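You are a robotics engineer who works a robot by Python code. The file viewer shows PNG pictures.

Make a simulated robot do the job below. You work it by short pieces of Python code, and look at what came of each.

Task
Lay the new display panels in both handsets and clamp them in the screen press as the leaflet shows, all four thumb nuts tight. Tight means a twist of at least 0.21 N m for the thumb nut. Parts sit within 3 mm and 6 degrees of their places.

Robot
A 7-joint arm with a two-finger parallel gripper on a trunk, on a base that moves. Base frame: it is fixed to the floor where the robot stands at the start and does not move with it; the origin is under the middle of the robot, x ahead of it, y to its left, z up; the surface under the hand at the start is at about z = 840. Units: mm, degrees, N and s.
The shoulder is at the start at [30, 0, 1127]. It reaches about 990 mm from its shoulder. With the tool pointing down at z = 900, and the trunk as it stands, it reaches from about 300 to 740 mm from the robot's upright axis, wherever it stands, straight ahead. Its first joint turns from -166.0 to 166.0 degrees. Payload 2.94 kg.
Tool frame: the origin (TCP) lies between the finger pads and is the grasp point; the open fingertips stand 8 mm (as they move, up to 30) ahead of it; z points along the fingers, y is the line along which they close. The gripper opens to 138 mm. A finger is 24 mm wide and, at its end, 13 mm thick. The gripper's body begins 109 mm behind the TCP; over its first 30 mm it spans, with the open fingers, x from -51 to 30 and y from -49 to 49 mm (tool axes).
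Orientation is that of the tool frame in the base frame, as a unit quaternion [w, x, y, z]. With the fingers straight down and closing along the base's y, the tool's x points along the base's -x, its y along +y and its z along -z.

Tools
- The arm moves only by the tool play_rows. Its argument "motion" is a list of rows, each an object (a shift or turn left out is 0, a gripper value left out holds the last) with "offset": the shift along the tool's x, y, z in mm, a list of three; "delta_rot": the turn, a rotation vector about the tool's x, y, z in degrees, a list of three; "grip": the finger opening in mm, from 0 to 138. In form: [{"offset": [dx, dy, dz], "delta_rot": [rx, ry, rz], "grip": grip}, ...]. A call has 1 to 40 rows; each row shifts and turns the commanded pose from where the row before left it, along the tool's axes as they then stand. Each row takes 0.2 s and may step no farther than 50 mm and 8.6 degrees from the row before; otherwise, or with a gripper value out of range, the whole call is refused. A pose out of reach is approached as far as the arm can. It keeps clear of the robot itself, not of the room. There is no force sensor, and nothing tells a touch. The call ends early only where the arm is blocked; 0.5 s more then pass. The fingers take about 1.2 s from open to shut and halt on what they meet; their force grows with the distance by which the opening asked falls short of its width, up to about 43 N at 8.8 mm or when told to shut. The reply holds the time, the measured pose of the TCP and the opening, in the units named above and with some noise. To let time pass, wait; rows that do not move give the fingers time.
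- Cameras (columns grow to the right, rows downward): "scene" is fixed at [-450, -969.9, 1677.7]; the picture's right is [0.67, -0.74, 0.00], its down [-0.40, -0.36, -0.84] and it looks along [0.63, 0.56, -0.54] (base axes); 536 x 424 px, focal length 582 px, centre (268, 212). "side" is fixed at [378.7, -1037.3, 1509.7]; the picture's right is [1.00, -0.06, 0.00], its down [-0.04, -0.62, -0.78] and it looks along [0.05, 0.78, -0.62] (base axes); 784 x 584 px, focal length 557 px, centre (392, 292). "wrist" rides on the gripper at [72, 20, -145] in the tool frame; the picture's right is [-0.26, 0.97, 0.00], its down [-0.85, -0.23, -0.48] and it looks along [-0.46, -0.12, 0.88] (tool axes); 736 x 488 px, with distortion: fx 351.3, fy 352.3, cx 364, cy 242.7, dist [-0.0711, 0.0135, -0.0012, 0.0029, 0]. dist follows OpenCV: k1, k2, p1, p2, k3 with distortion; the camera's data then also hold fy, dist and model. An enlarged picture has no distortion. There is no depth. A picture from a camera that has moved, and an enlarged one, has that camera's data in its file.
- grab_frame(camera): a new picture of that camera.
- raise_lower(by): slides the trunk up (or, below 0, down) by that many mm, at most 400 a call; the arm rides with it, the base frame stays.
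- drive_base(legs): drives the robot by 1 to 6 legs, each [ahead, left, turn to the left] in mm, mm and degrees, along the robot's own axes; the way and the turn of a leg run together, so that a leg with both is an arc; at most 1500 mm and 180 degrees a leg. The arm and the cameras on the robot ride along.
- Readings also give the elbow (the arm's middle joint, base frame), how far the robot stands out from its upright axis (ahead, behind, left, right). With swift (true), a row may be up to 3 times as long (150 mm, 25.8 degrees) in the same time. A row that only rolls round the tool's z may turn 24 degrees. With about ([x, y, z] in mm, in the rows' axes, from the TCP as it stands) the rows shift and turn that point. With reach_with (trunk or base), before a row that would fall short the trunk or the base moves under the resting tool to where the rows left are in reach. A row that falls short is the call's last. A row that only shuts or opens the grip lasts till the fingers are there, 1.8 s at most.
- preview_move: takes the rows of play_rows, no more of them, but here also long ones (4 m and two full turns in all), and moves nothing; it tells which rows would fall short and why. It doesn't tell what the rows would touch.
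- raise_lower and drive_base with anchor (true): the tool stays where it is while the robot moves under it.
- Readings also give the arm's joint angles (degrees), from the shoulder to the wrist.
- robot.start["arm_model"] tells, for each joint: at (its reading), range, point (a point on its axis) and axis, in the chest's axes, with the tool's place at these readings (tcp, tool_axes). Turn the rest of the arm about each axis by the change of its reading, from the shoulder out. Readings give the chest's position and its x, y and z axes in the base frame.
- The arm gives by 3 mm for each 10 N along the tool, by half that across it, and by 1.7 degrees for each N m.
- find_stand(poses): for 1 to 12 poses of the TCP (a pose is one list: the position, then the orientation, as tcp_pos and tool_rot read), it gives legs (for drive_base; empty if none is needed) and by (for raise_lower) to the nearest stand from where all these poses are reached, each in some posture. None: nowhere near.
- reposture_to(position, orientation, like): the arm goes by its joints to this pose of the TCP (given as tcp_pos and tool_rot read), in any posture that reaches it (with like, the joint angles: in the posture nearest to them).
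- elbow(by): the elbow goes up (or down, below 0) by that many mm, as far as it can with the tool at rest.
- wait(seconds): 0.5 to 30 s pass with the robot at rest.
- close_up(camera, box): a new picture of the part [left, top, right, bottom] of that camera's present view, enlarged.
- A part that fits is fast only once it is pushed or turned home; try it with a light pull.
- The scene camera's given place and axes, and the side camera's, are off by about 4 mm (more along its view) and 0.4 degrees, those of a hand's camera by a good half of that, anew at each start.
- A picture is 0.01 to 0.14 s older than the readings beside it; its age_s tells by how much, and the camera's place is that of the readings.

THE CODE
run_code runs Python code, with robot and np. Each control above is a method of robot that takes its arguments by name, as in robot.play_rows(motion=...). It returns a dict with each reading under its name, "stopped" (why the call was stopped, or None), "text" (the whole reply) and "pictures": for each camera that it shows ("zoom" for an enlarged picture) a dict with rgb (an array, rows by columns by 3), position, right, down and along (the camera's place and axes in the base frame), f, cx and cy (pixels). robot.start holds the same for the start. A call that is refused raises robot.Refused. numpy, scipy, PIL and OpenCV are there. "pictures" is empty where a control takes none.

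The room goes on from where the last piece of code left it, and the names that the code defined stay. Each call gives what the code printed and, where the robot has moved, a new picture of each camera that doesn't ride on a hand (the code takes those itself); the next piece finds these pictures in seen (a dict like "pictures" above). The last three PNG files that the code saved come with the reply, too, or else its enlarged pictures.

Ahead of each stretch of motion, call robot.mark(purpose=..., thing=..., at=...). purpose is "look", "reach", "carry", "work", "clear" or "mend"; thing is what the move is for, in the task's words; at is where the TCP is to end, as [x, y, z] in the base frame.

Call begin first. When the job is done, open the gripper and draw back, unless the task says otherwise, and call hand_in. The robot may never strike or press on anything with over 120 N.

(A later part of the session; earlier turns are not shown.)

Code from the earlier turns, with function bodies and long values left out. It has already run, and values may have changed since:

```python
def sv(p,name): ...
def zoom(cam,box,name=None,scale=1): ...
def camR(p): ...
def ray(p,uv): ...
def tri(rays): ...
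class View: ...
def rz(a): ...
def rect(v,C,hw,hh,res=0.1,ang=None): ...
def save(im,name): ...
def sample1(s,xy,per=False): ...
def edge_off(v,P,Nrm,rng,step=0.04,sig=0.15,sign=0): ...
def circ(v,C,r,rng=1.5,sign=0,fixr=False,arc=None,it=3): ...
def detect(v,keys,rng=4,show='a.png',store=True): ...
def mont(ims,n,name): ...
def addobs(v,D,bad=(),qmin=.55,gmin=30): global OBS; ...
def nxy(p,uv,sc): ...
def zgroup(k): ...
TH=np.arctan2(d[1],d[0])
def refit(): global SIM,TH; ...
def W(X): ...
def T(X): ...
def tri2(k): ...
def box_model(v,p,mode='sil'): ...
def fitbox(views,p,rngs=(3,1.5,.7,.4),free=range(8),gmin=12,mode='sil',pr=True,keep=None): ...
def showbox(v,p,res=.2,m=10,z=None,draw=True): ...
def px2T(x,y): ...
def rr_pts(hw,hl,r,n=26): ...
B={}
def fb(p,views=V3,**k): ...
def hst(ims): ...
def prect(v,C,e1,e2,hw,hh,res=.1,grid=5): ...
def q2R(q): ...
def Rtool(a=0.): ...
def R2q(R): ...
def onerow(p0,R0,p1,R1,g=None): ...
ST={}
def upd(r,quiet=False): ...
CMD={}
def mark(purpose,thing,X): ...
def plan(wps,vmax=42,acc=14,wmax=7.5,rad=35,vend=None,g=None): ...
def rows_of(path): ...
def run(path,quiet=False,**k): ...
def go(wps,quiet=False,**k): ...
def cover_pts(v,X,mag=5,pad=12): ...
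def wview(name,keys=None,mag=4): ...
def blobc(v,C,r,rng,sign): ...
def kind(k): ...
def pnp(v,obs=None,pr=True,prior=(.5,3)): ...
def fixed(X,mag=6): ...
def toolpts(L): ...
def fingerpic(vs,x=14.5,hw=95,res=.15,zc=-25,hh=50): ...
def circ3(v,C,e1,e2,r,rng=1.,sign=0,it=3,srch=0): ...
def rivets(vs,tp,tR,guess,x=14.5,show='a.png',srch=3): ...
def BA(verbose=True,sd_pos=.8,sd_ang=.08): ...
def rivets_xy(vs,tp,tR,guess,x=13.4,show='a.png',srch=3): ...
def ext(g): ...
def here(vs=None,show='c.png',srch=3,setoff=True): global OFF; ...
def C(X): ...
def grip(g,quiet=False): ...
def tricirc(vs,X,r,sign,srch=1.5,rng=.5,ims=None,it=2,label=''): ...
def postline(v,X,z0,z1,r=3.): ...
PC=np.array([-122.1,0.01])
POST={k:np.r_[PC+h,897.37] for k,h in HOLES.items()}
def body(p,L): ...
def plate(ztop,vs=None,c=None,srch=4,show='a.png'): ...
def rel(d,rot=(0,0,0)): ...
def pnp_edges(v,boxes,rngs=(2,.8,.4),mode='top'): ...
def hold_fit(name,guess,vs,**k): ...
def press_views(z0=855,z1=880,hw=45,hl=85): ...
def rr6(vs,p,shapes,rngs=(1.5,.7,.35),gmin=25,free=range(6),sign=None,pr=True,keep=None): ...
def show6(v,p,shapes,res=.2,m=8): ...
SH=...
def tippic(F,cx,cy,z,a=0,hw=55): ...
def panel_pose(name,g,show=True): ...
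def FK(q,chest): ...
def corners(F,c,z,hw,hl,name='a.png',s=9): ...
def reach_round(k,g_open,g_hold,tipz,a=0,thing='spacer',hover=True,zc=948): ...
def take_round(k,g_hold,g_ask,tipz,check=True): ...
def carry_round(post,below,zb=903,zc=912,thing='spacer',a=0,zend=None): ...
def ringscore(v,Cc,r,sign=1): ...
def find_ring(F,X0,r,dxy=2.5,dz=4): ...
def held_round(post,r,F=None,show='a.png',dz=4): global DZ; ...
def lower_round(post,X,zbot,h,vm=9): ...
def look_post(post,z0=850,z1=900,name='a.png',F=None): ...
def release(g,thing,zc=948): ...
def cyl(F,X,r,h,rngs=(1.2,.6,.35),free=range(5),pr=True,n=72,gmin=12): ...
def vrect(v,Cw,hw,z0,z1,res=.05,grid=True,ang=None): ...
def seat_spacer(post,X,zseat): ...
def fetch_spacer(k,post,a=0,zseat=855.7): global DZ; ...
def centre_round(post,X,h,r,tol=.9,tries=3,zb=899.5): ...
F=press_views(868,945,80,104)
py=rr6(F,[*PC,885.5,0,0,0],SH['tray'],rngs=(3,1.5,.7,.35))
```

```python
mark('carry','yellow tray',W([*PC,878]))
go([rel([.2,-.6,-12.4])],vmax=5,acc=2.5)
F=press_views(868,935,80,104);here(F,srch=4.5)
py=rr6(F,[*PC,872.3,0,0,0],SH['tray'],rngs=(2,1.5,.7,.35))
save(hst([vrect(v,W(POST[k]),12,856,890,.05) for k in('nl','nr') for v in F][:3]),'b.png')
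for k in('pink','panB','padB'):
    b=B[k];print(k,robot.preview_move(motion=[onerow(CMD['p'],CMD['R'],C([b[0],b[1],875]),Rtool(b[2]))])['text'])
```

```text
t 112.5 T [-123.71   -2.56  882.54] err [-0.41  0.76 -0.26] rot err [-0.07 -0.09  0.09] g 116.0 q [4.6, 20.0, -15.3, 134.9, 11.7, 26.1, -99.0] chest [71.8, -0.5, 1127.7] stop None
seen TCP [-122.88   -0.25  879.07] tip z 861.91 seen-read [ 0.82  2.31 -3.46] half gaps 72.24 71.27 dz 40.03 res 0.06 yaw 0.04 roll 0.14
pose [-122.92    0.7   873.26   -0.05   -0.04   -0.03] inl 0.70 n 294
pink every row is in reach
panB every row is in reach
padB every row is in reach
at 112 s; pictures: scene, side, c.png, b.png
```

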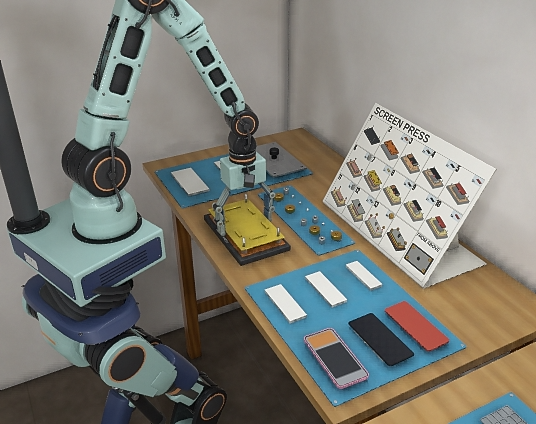

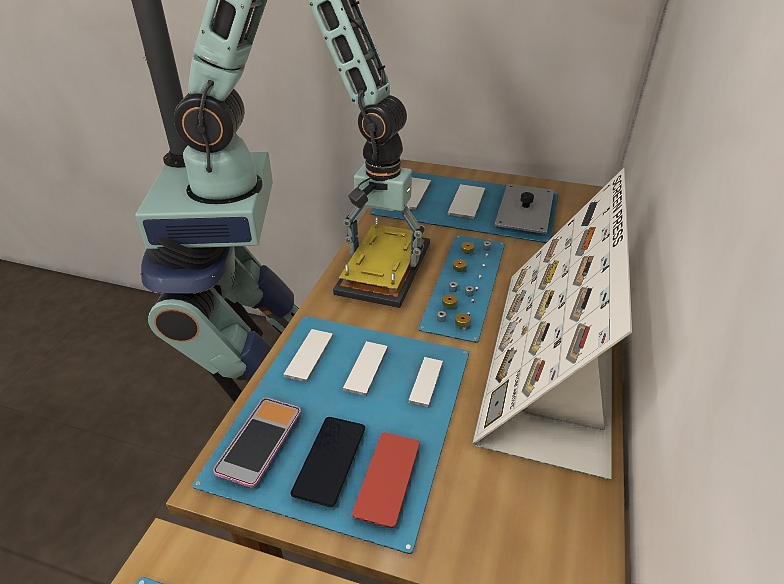

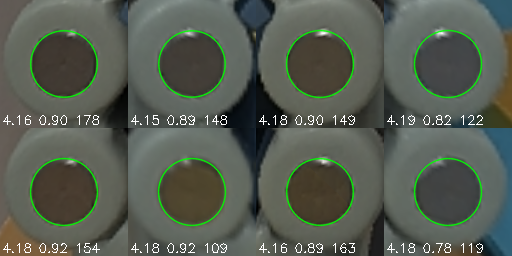

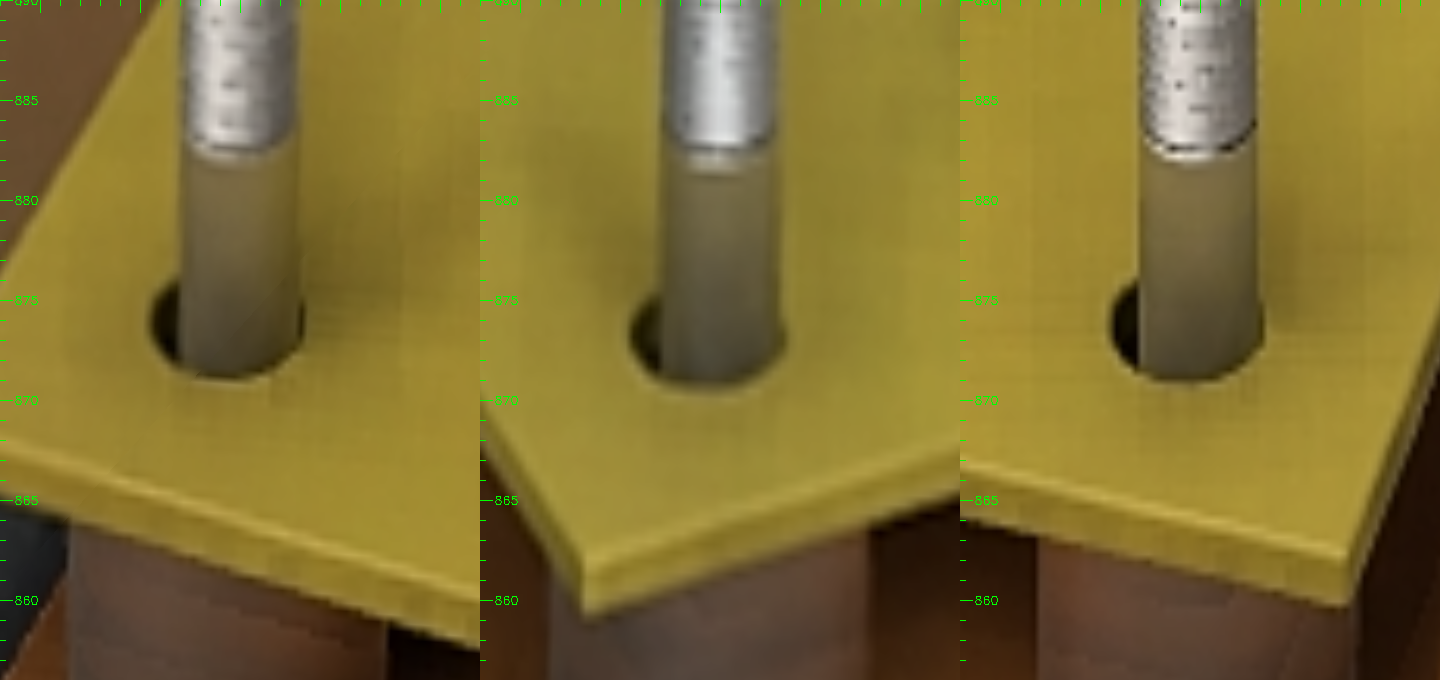

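```python
release(126,'yellow tray',935)
OFF=rz(TH)@np.array([1.2,2.6,-4.2])
b=B['pinkin'];mark('reach','pink handset',W([b[0],b[1],878]));p0=T(CMD['p']+OFF)
go([(C([p0[0],p0[1],935]),),(C([-135,-160,948]),Rtool(-1),100),(C([b[0],b[1],940]),Rtool(b[2]),78),(C([b[0],b[1],892]),)],vmax=38,acc=11,rad=35)
F=here()
F2=press_views(868,878,60,104);py=rr6(F2,[*py[:2],872.3,0,0,0],SH['tray'],rngs=(1.2,.7,.35));save(hst([show6(v,py,SH['tray'],.22) for v in F2]),'a.png')
```

```text
t 113.0 T [-123.74   -2.47  882.24] err [-0.45  0.86 -0.56] rot err [-0.07 -0.09  0.09] g 125.7 q [4.6, 20.0, -15.2, 134.9, 11.8, 26.1, -99.0] chest [71.7, -0.5, 1127.7] stop None
t 117.3 T [-159.02 -473.75  894.26] err [ 1.02  0.87 -1.95] rot err [-0.16 -0.03  0.25] g 78.0 q [60.5, 43.8, -24.6, 90.3, 21.8, 50.5, -160.1] chest [71.7, -0.5, 1127.7] stop None
seen TCP [-157.61 -472.38  892.82] tip z 866.23 seen-read [ 1.41  1.37 -1.44] half gaps 53.88 52.87 dz 39.95 res 0.09 yaw -2.22 roll -0.07
pose [-122.73    0.71  871.96   -0.13   -0.05   -0.02] inl 0.75 n 330
at 117 s; pictures: scene, side, c.png, a.png
```

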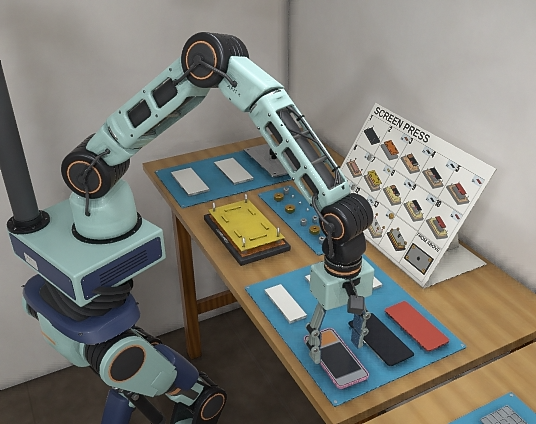

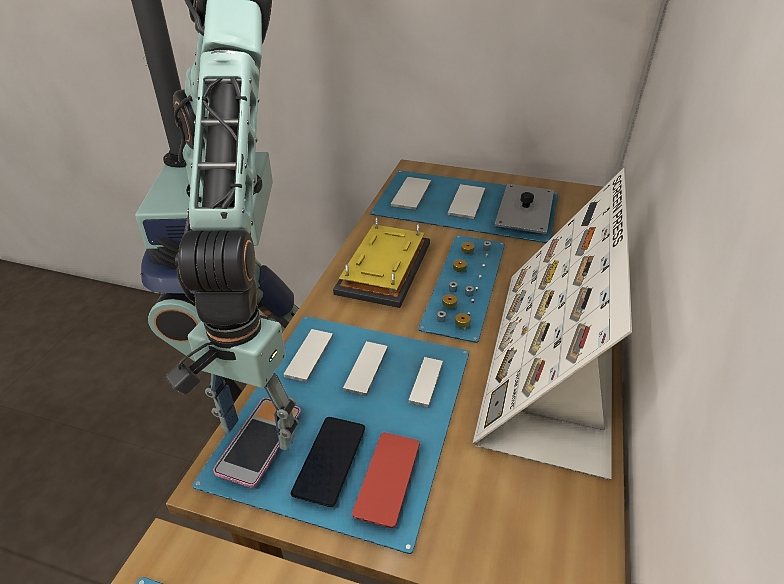

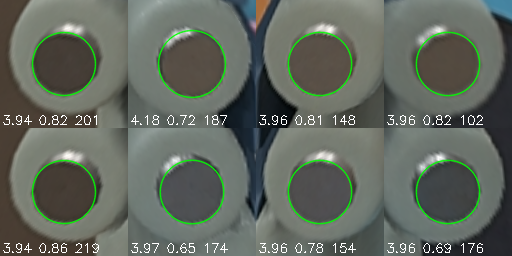

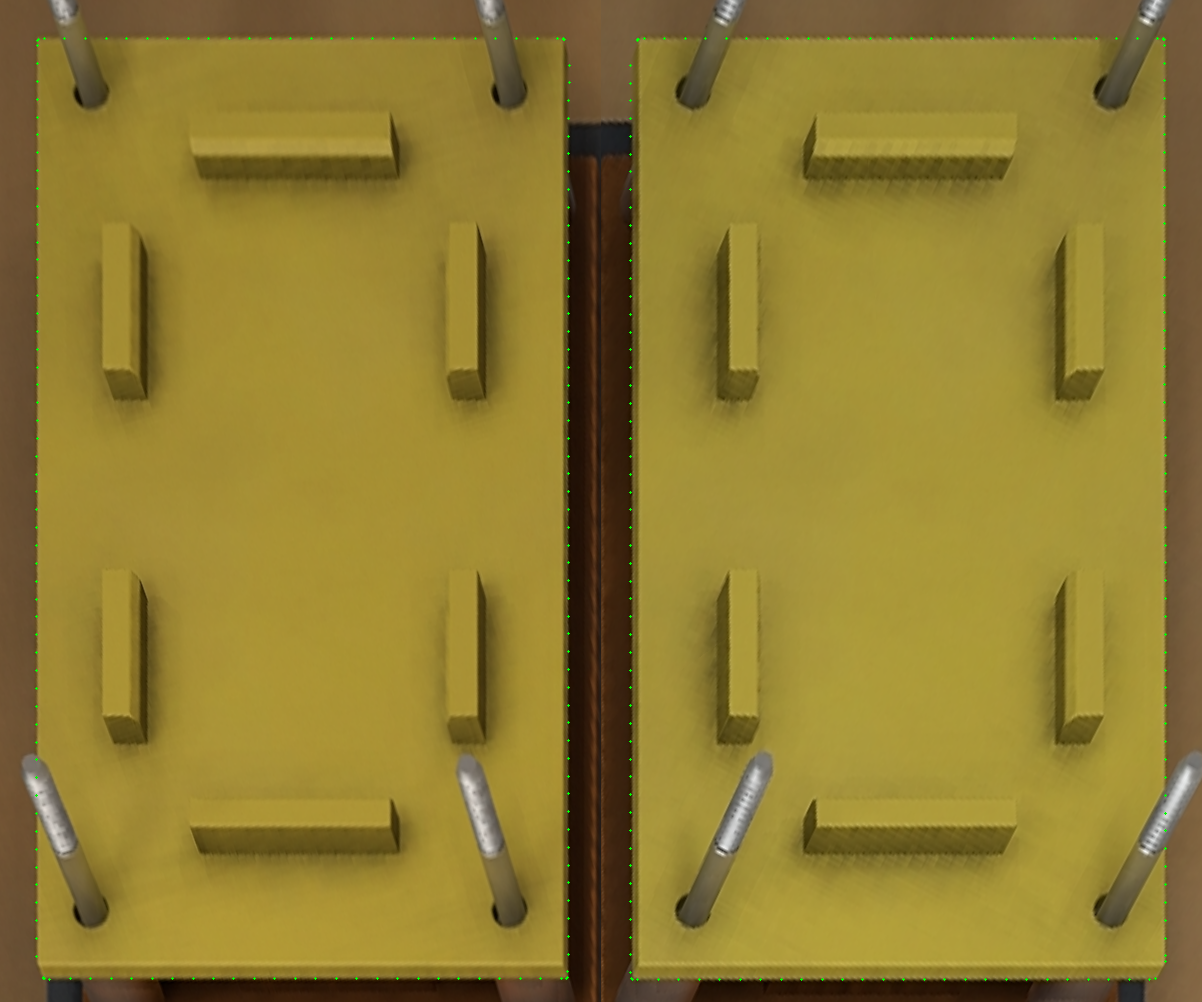

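```python
go([(C([b[0],b[1],849.4+ext(66)]),)],vmax=8,acc=4)
grip(60);assert abs(ST['g']-66)<1.5
F=here();p0=T(CMD['p']+OFF);DZ=p0[2]-848.6;dv=b[1]-p0[1]
NC=np.array([-122.7,.3]);ZS=872.25
mark('carry','pink handset',W([*NC,ZS+DZ]))
go([(C([p0[0],p0[1],912+DZ]),),(C([NC[0],NC[1]-dv,915+DZ]),Rtool(0)),(C([NC[0],NC[1]-dv,ZS+10+DZ]),)],vmax=36,acc=10,rad=28)
F=press_views(880,945,58);here(F)
s0=T(CMD['p']+OFF);ph=rr6(F,[s0[0],s0[1]+dv,s0[2]-DZ+6,0,0,0],SH['pink']);print('to go',NC-ph[:2])
save(hst([show6(v,ph,SH['pink']) for v in F]),'a.png')
```

```text
t 118.7 T [-160.13 -472.24  880.33] err [ 1.14  2.01 -0.75] rot err [-0.16 -0.03  0.25] g 78.0 q [61.0, 45.0, -23.8, 90.9, 22.3, 48.7, -160.5] chest [71.7, -0.5, 1127.7] stop None
t 119.8 T [-160.22 -472.27  880.53] err [ 1.05  1.98 -0.55] rot err [-0.16 -0.03  0.25] g 65.8 q [61.0, 44.9, -23.8, 91.0, 22.3, 48.6, -160.6] chest [71.7, -0.5, 1127.7] stop None
seen TCP [-159.35 -471.57  878.07] tip z 849.82 seen-read [ 0.87  0.7  -2.46] half gaps 47.60 46.62 dz 39.96 res 0.04 yaw -2.20 roll 0.01
t 124.1 T [-122.97   -0.25  914.29] err [ 1.64  1.69 -0.45] rot err [ 0.12 -0.22 -0.01] g 59.4 q [3.3, 14.8, -16.3, 134.1, 8.0, 31.6, -95.3] chest [71.5, -0.2, 1127.9] stop None
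seen TCP [-122.15    1.5   913.19] tip z 884.24 seen-read [ 0.82  1.75 -1.09] half gaps 44.74 43.50 dz 39.97 res 0.06 yaw 0.00 roll 0.30
pose [-122.37   -1.04  890.8    -0.87   -3.31   -0.55] inl 0.85 n 182
to go [-0.33  1.34]
at 124 s; pictures: scene, side, c.png, a.png
```

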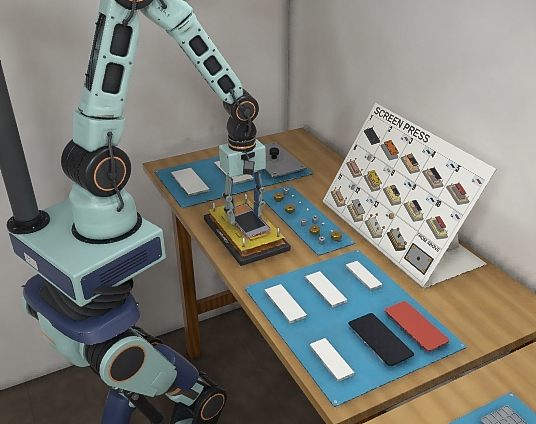

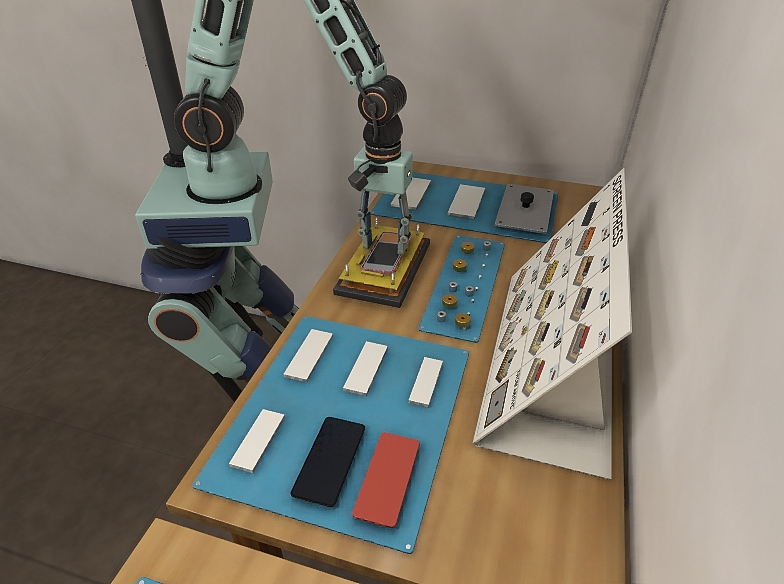

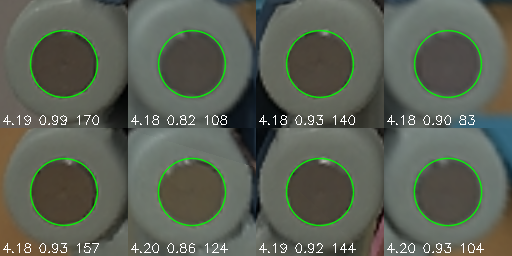

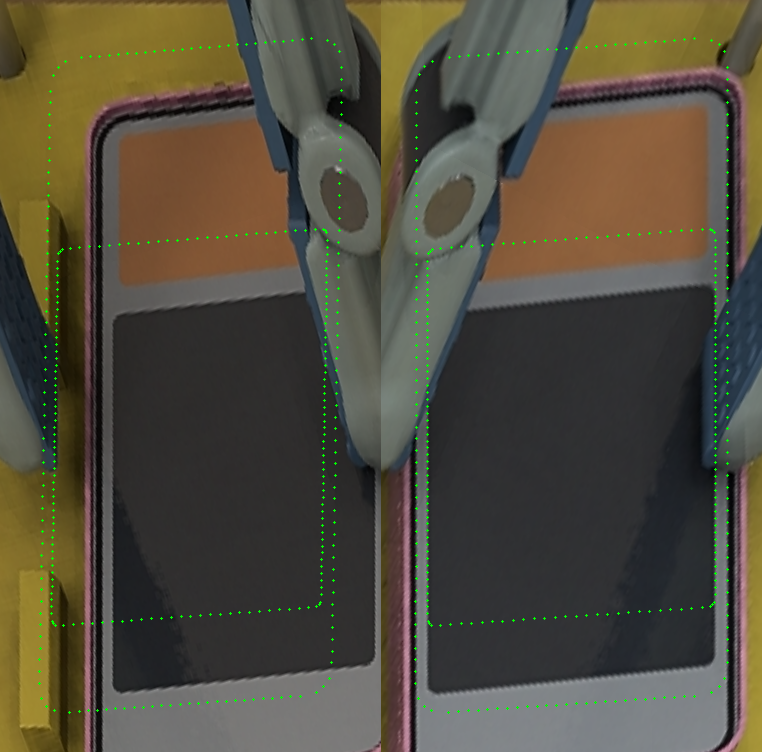

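```python
F=press_views(868,900,62,104)
ph=rr6(F,[-116.5,1,881,0,-4.5,0],SH['pink'],rngs=(3,2,1.2,.7,.35))
save(hst([show6(v,ph,SH['pink'],.2,30) for v in F]),'a.png')
zoom('side',[335,215,435,290],'b.png',1.5)
Vw=View('wrist');Vw.add([170,0,560,400]);sv(Vw.tiles[0],'c.png')
```

```text
pose [-116.05    0.58  880.98   -0.05   -4.66   -0.04] inl 0.84 n 540
at 124 s; pictures: a.png, b.png, c.png
```

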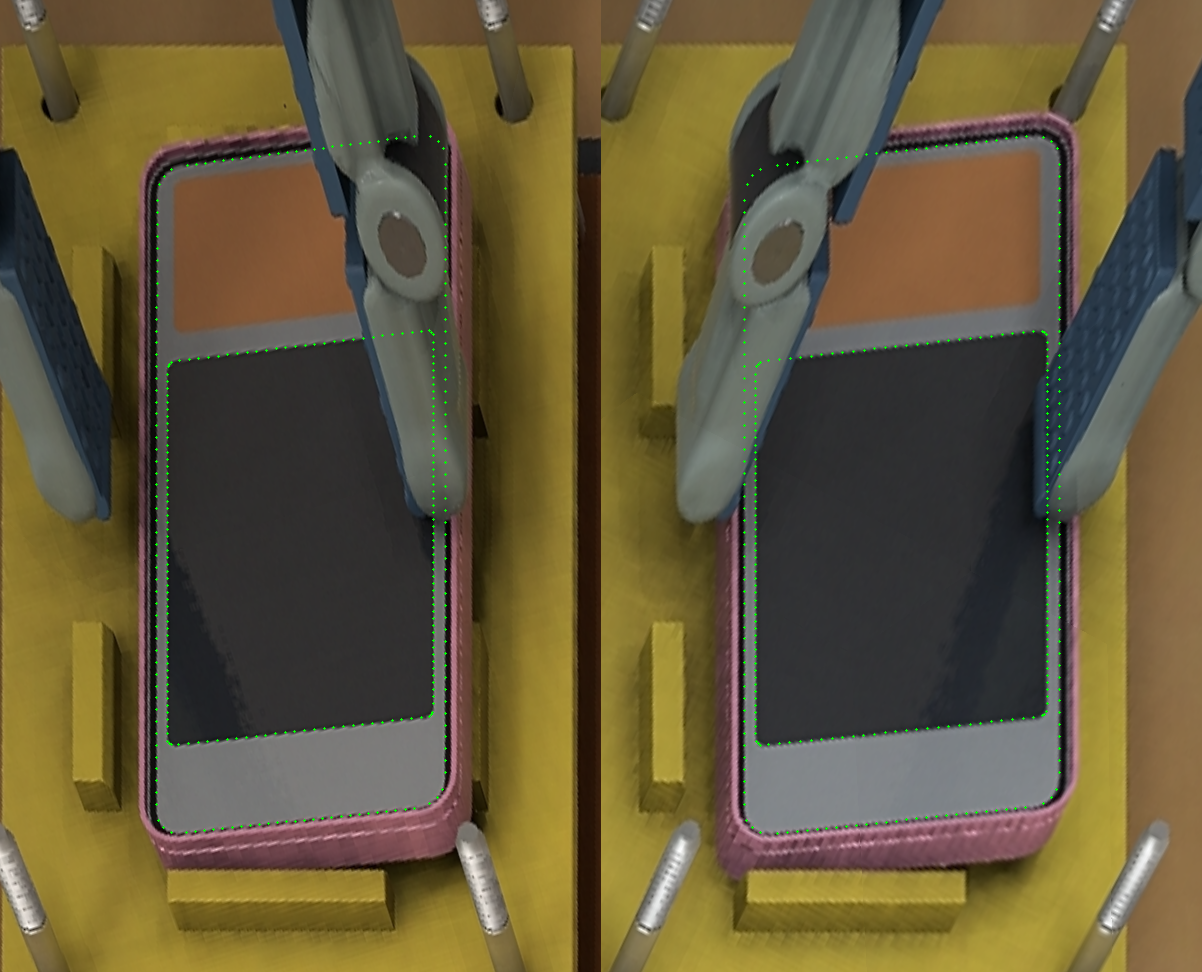

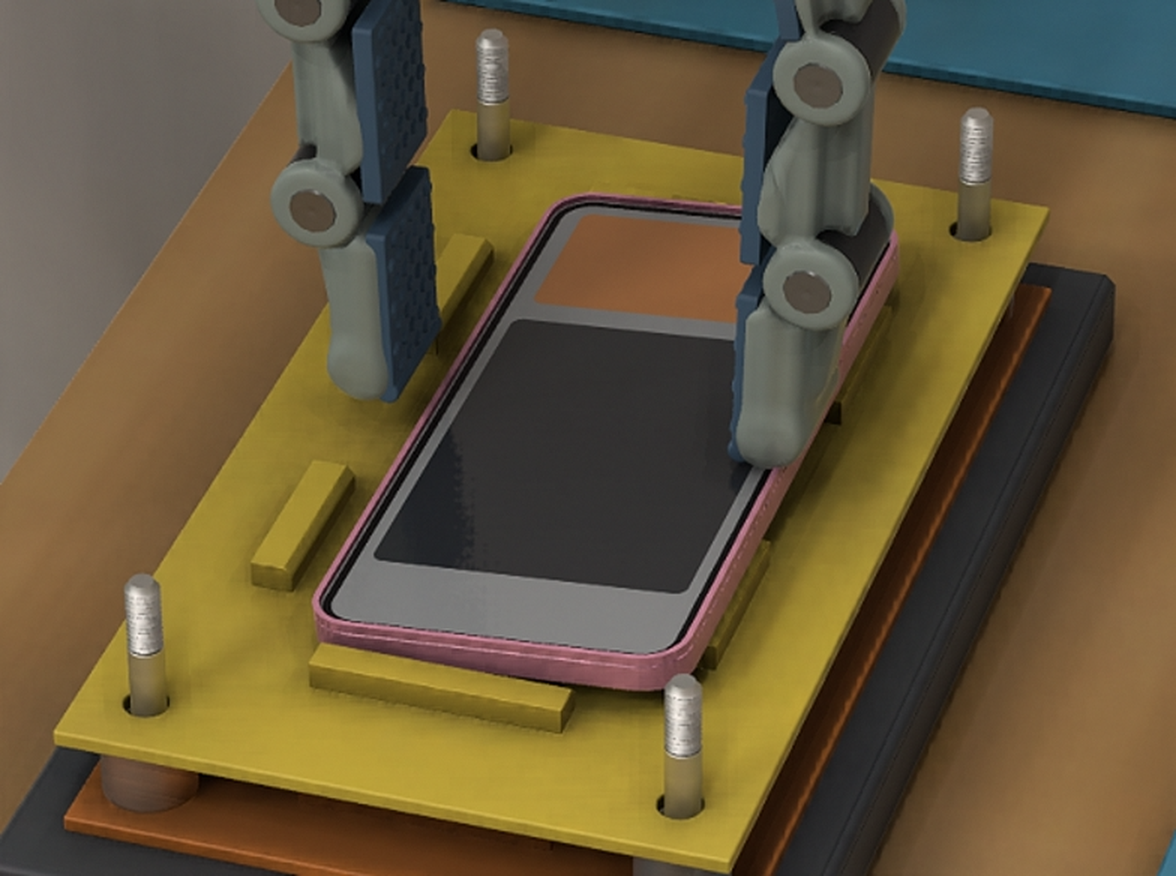

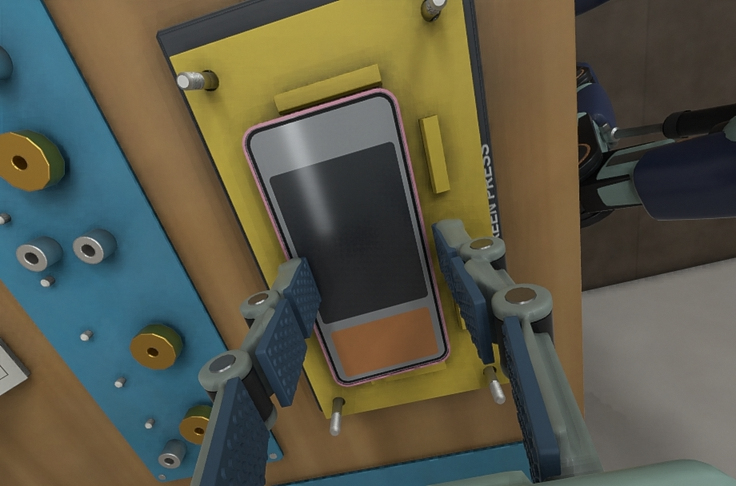

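```python
mark('mend','pink handset',W([*NC,902]))
OFF=rz(TH)@np.array([2.2,3.2,-2.8])
p0=T(CMD['p']+OFF);print(p0)
go([(C([p0[0],p0[1],p0[2]+4]),)],vmax=4,acc=4)
grip(89)
F=here()
go([(C([NC[0],NC[1]+.3,873.6+ext(66)]),)],vmax=7,acc=3)
F=press_views(872,935,60);here(F)
ph=rr6(F,ph,SH['pink'],rngs=(1.2,.7,.35))
save(tippic(F,*NC,880,0,62),'a.png')
```

```text
[-122.42    1.27  911.93]
t 124.7 T [-124.25    0.87  916.49] err [ 0.37  2.81 -2.24] rot err [ 0.03 -0.16 -0.01] g 59.4 q [3.1, 14.3, -16.5, 134.1, 7.6, 32.1, -94.9] chest [71.7, -0.5, 1127.7] stop None
t 125.5 T [-124.25    0.87  916.49] err [ 0.37  2.81 -2.24] rot err [ 0.03 -0.16 -0.01] g 88.5 q [3.1, 14.4, -16.5, 134.1, 7.6, 32.1, -94.9] chest [71.7, -0.5, 1127.8] stop None
seen TCP [-122.86    1.62  914.94] tip z 890.22 seen-read [ 1.39  0.74 -1.55] half gaps 59.08 58.08 dz 39.98 res 0.06 yaw 0.05 roll 0.18
t 126.8 T [-123.62   -0.81  903.47] err [ 0.84  2.14 -2.22] rot err [ 0.03 -0.16 -0.01] g 88.5 q [4.0, 16.5, -15.7, 134.5, 9.0, 29.6, -96.3] chest [71.8, -0.5, 1127.8] stop None
seen TCP [-123.03    0.75  900.89] tip z 876.16 seen-read [ 0.58  1.56 -2.58] half gaps 59.09 58.10 dz 39.99 res 0.06 yaw 0.01 roll 0.17
pose [-116.07    0.5   881.01   -0.04   -4.72   -0.03] inl 0.89 n 643
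at 127 s; pictures: scene, side, c.png, a.png
```

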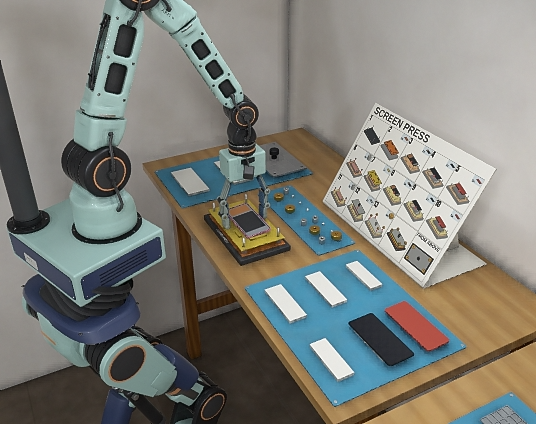

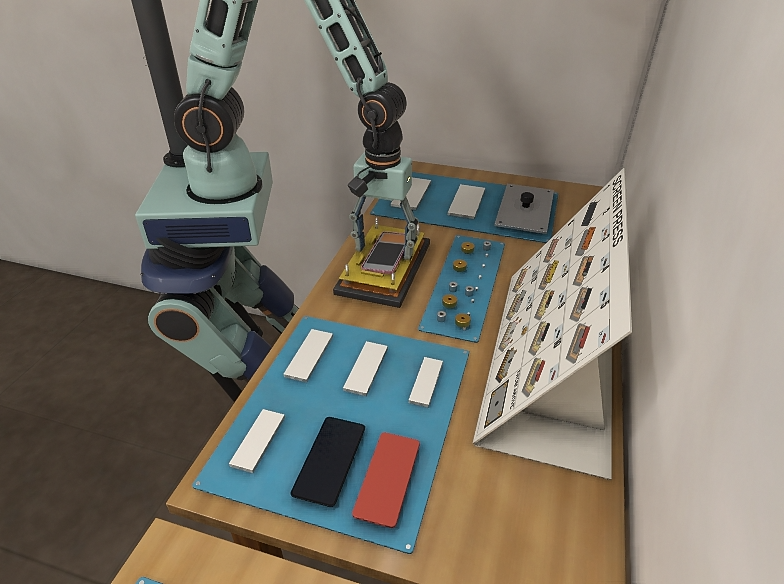

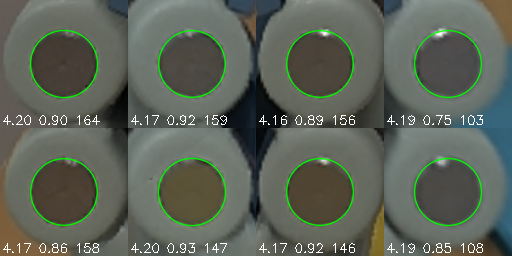

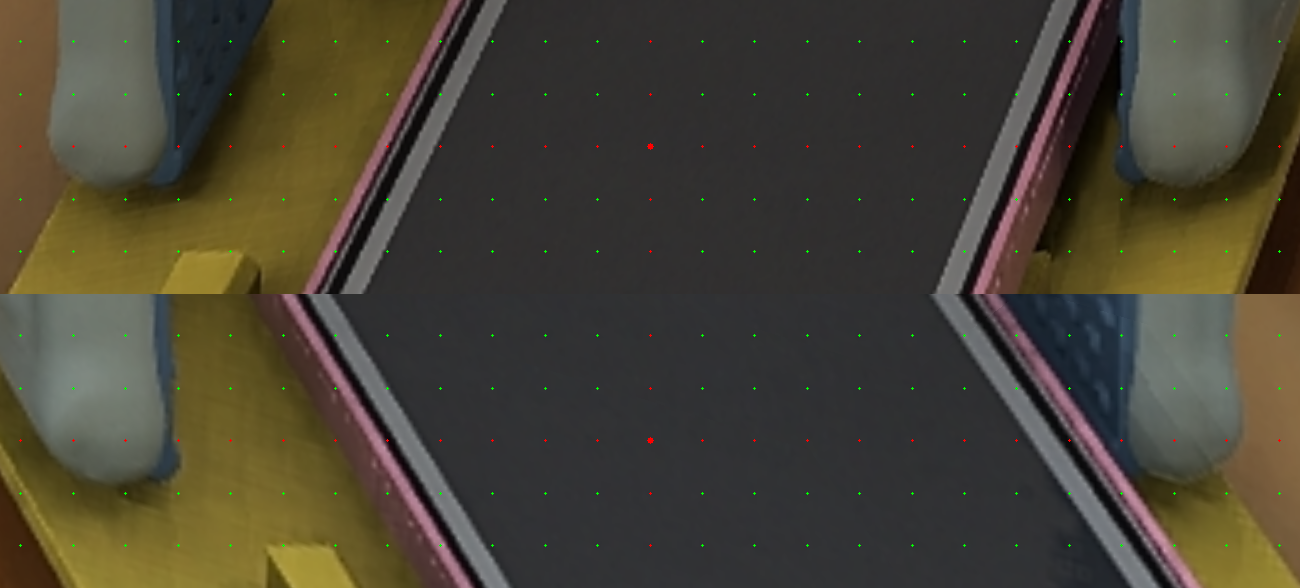

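```python
r=robot.play_rows(motion=[{'grip':g,'offset':[0,0,-.08]} for g in(85,81,77.5,74,70.5,67)]+[{}])
CMD['p']=CMD['p']+CMD['R']@[0,0,-.48];CMD['g']=67;upd(r)
F=press_views(872,935,60);here(F)
for g in([-122.7,.4,878.3,0,0,0],[-122.5,.4,881,0,-4.3,0]): ph=rr6(F,g,SH['pink'],rngs=(1.5,.7,.35))
zoom('side',[335,215,435,290],'b.png',1.5)
```

```text
t 128.4 T [-125.06   -1.25  902.77] err [-0.6   1.71 -3.4 ] rot err [ 0.03 -0.16 -0.01] g 66.6 q [4.0, 16.4, -15.7, 134.8, 8.9, 29.5, -96.2] chest [71.8, -0.6, 1127.8] stop None
seen TCP [-123.81    0.51  901.18] tip z 872.95 seen-read [ 1.24  1.76 -1.58] half gaps 48.31 47.31 dz 40.02 res 0.11 yaw -0.01 roll 0.23
pose [-123.23    0.31  878.32   -0.03   -0.01   -0.01] inl 0.89 n 591
pose [-123.4    -0.23  881.32    0.03   -5.99    0.05] inl 0.87 n 360
at 128 s; pictures: scene, side, c.png, b.png
```

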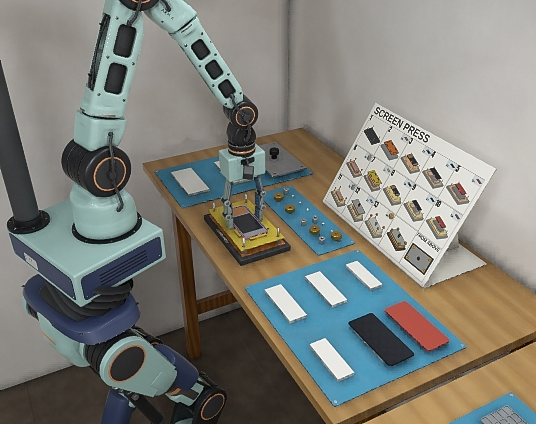

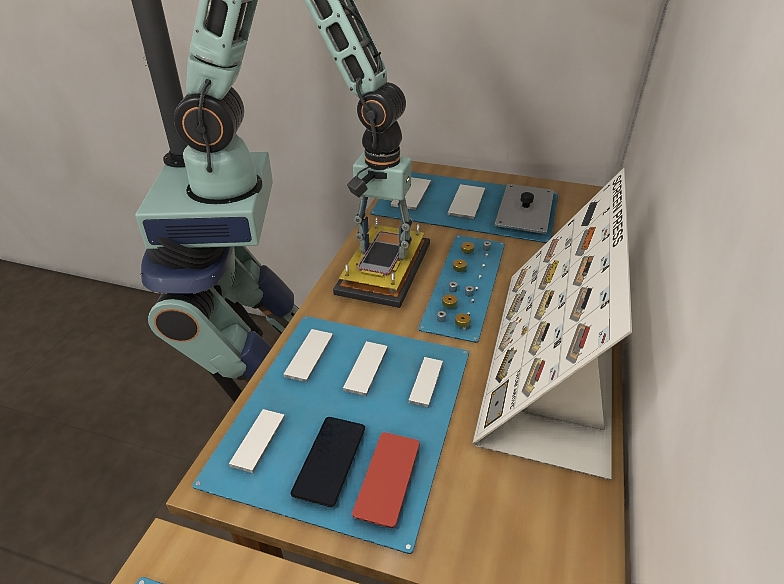

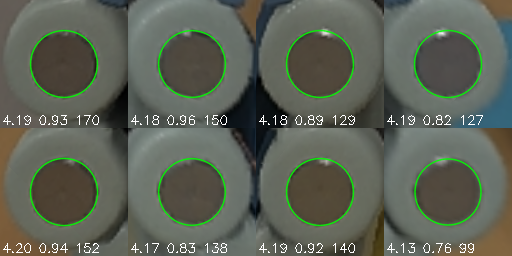

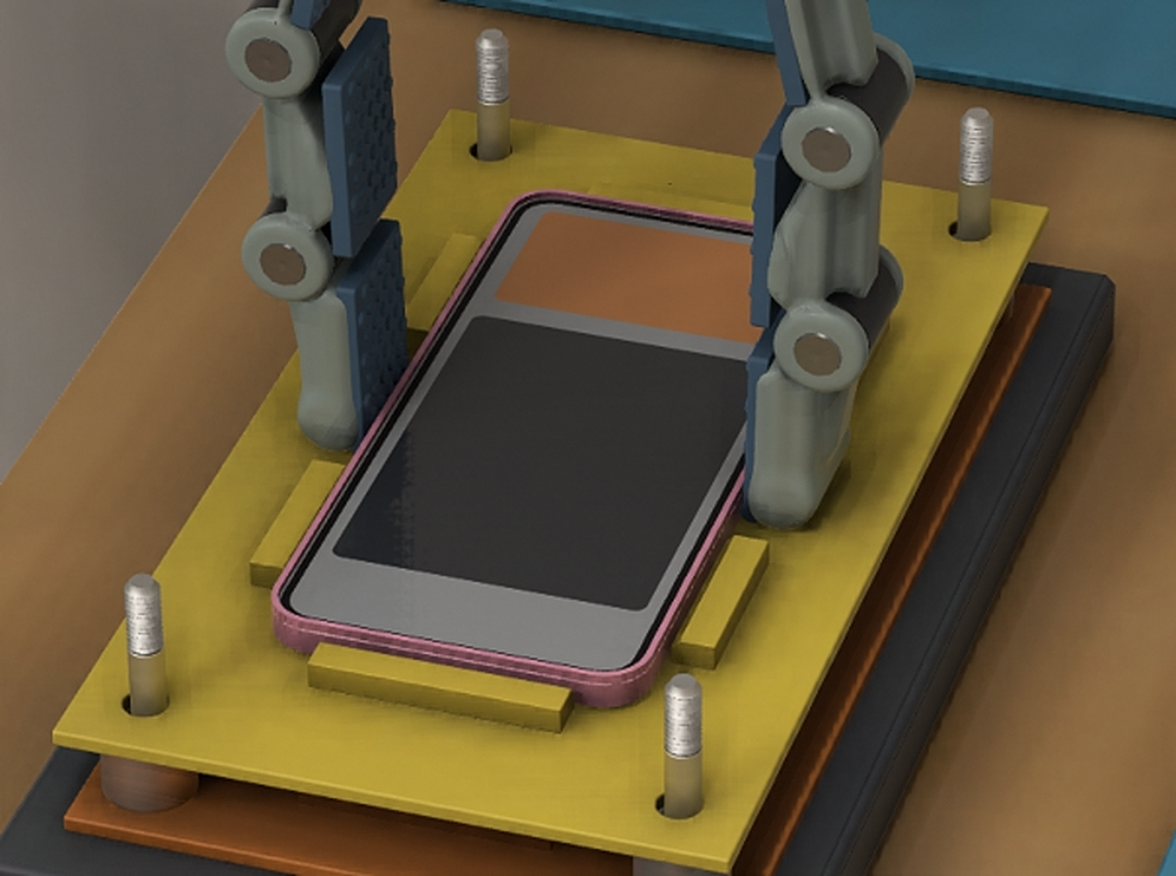

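```python
release(75,'pink handset',945)
b=B['panB'];mark('reach','small display panel',W([b[0],b[1],875]));p0=T(CMD['p']+OFF)
go([(C([p0[0],p0[1],945]),),(C([b[0],b[1],945]),Rtool(b[2])),(C([b[0],b[1],886]),)],vmax=38,acc=11,rad=30)
F=here()
F2=press_views(876,880,40);HP=rr6(F2,[-123.2,.3,878.3,0,0,0],SH['pink'],rngs=(1.2,.7,.35))
go([(C([b[0],b[1],846.2+ext(63)]),)],vmax=5,acc=3)
F=here();print('tip when shut on panel',T(CMD['p']+OFF)[2]-ext(63))
save(tippic(F,b[0],b[1],850,b[2]),'a.png')
```

```text
t 129.0 T [-125.32   -1.13  903.07] err [-0.86  1.82 -3.1 ] rot err [ 0.03 -0.16 -0.01] g 75.0 q [4.0, 16.3, -15.7, 134.8, 8.8, 29.5, -96.1] chest [71.8, -0.5, 1127.8] stop None
t 133.2 T [ -50.86 -469.99  890.25] err [ 1.09  3.4  -0.74] rot err [ 0.13 -0.22 -0.38] g 75.0 q [56.1, 52.9, -22.3, 72.4, 21.0, 58.6, -151.8] chest [71.8, -0.5, 1127.8] stop None
seen TCP [ -49.33 -469.93  888.54] tip z 861.37 seen-read [ 1.53  0.06 -1.7 ] half gaps 52.30 51.31 dz 40.06 res 0.11 yaw 1.15 roll 0.08
pose [-123.2     0.31  878.32   -0.04    0.01   -0.01] inl 0.90 n 677
t 134.4 T [ -54.53 -470.19  874.92] err [-0.61  3.2  -2.33] rot err [ 0.13 -0.22 -0.38] g 75.0 q [56.6, 53.8, -21.7, 73.5, 21.2, 56.6, -152.3] chest [71.7, -0.5, 1127.8] stop None
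seen TCP [ -53.59 -470.12  872.67] tip z 845.49 seen-read [ 0.93  0.07 -2.25] half gaps 52.32 51.29 dz 40.07 res 0.21 yaw 1.09 roll 0.04
tip when shut on panel 844.0510135306565
at 134 s; pictures: scene, side, c.png, a.png
```

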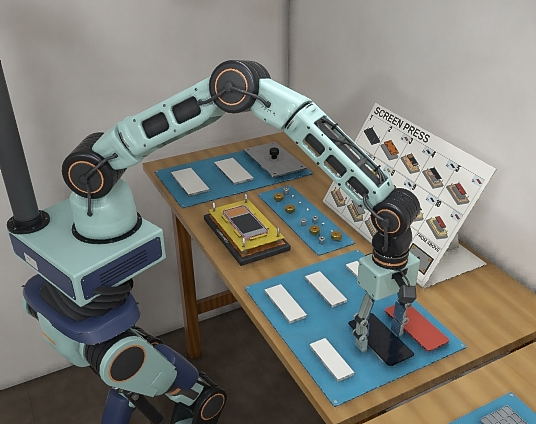

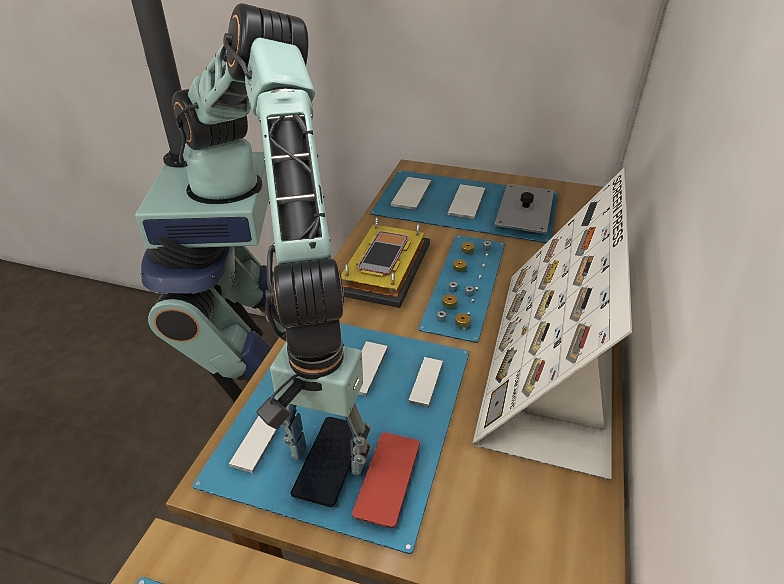

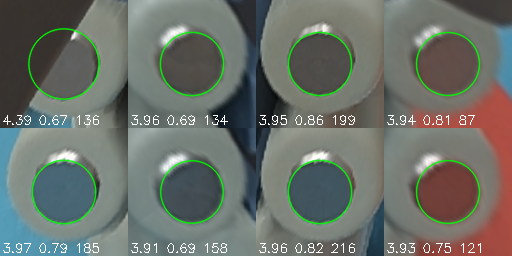

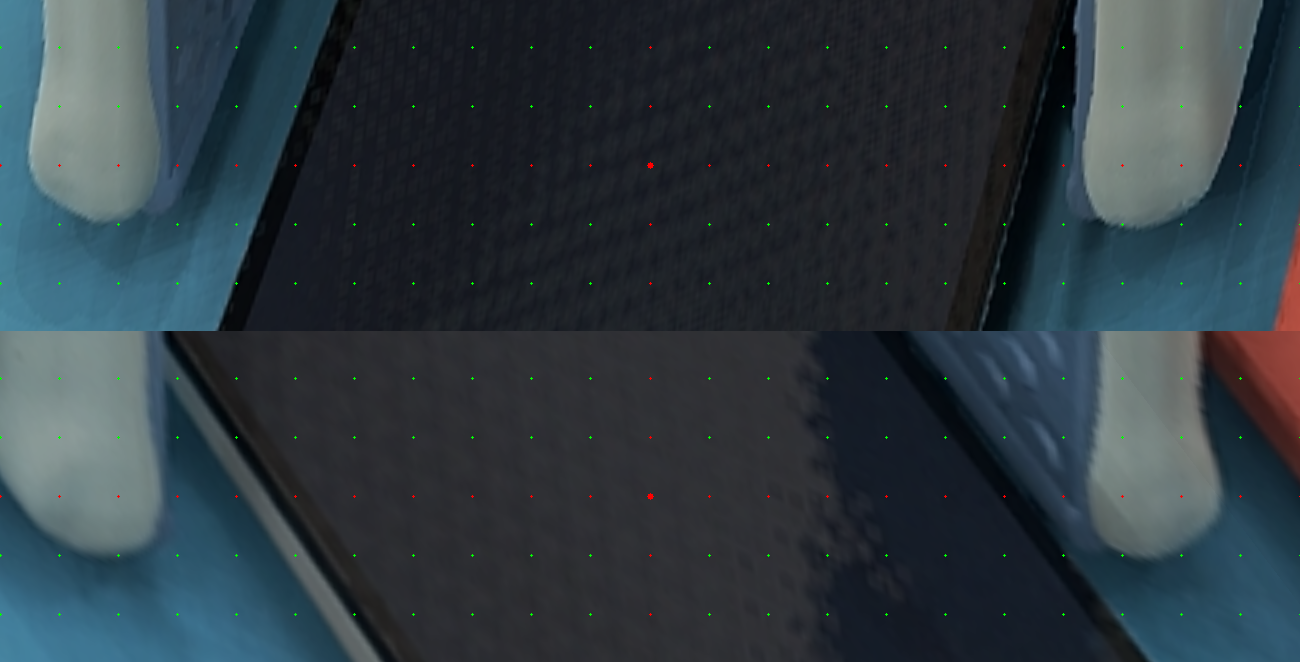

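```python
go([rel([1.6,.1,1.9])],vmax=3,acc=3)
F=here();tp=T(CMD['p']+OFF)[2]-ext(63);print('tip when shut on panel',tp)
if 845.2<tp<847.1:
    grip(58);F=here();save(tippic(F,b[0],b[1],850,b[2]),'a.png')
```

```text
t 135.0 T [ -53.61 -471.77  877.33] err [-1.3   1.52 -1.83] rot err [ 0.06 -0.32 -0.38] g 75.0 q [56.6, 53.9, -21.8, 73.0, 21.1, 56.9, -152.2] chest [71.7, -0.5, 1127.8] stop None
seen TCP [ -51.71 -470.9   874.7 ] tip z 847.57 seen-read [ 1.9   0.87 -2.62] half gaps 52.32 51.28 dz 40.02 res 0.17 yaw 1.10 roll 0.10
tip when shut on panel 846.0879841759491
t 135.8 T [ -53.65 -471.68  877.13] err [-1.33  1.62 -2.03] rot err [-0.06 -0.09  0.13] g 62.7 q [56.6, 53.9, -21.7, 73.0, 21.0, 56.9, -152.4] chest [71.7, -0.5, 1127.8] stop None
seen TCP [ -51.9  -470.89  874.64] tip z 846.00 seen-read [ 1.74  0.79 -2.48] half gaps 45.88 44.88 dz 40.05 res 0.08 yaw 1.42 roll 0.16
at 136 s; pictures: scene, side, c.png, a.png
```

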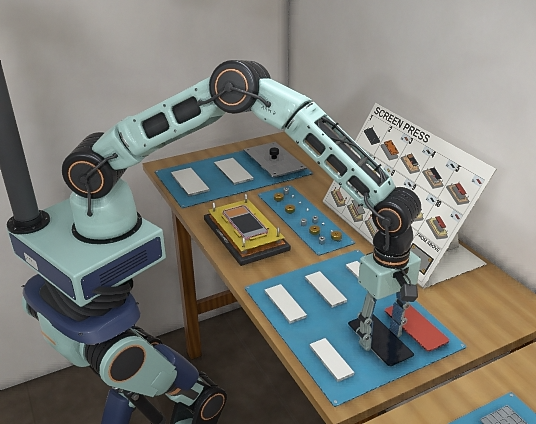

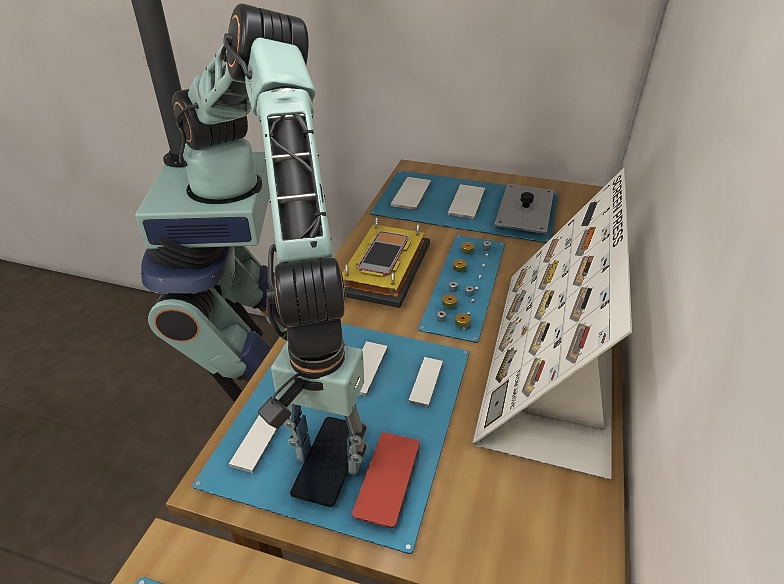

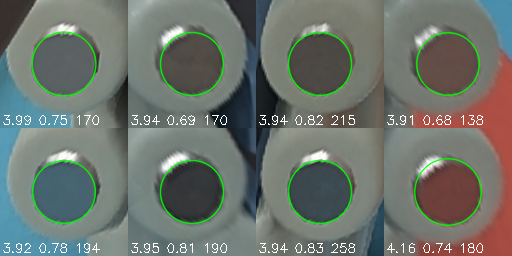

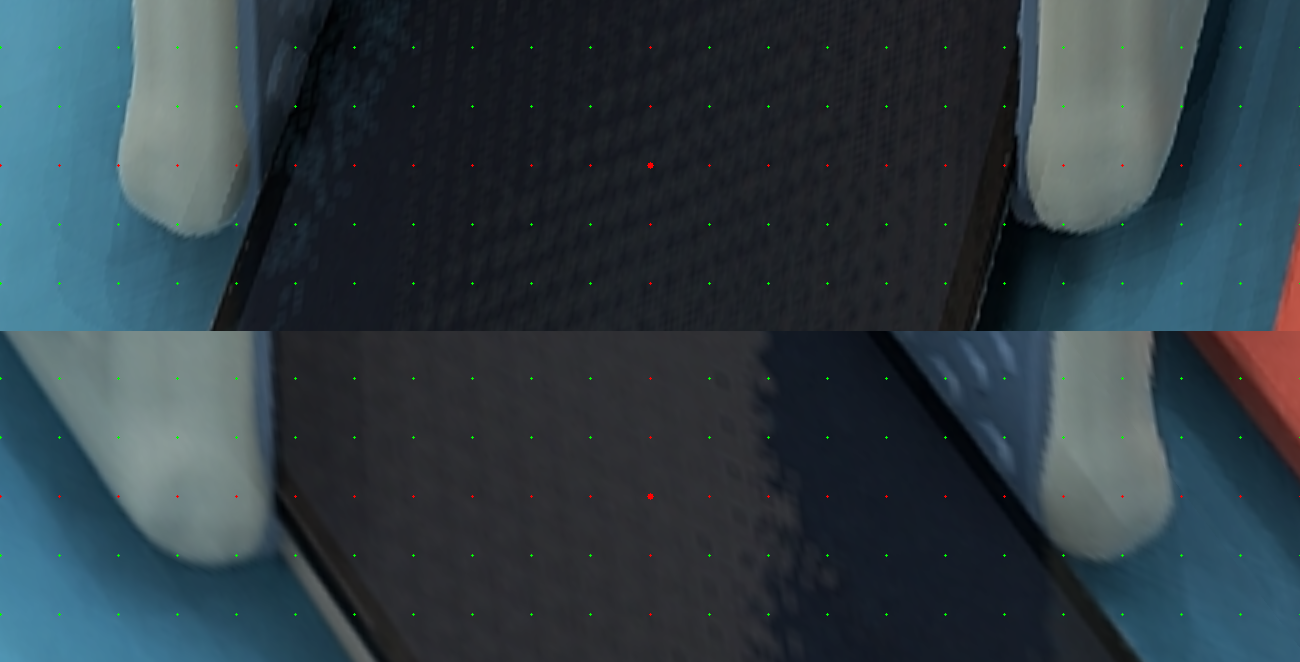

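```python
p0=T(CMD['p']+OFF);DZ=p0[2]-850.33;dv=b[1]-p0[1];print(DZ,dv)
mark('carry','small display panel',W([*HP[:2],884+DZ]))
lift=C([p0[0],p0[1],915+DZ]);OFF=rz(TH)@np.array([1.3,3.0,-4.2])
go([(lift,),(C([HP[0],HP[1]-dv,917+DZ]),Rtool(HP[5])),(C([HP[0],HP[1]-dv,890+DZ]),)],vmax=32,acc=9,rad=26)
assert ST['g']>61.5
F=press_views(880,950,58);here(F)
s0=T(CMD['p']+OFF);pp=rr6(F,[s0[0],s0[1]+dv,s0[2]-DZ,0,0,0],SH['panB'],gmin=15);print('to go',HP[:2]-pp[:2],HP[5]-pp[5])
save(hst([show6(v,pp,SH['panB'],.16) for v in F]),'a.png')
```

```text
24.30990445690975 0.9604892636460249
t 140.7 T [-125.78   -0.45  918.49] err [-1.28  3.19 -0.02] rot err [0.07 0.09 0.42] g 62.7 q [1.9, 14.4, -17.8, 134.1, 8.2, 32.5, -95.8] chest [71.7, -0.5, 1127.4] stop None
seen TCP [-124.54    0.94  915.13] tip z 886.49 seen-read [ 1.24  1.39 -3.36] half gaps 45.86 44.87 dz 39.98 res 0.06 yaw 0.29 roll -0.09
pose [-124.55    1.55  890.71    0.07    0.42    0.13] inl 0.67 n 251
to go [ 1.35 -1.24] -0.14187765525856497
at 141 s; pictures: scene, side, c.png, a.png
```

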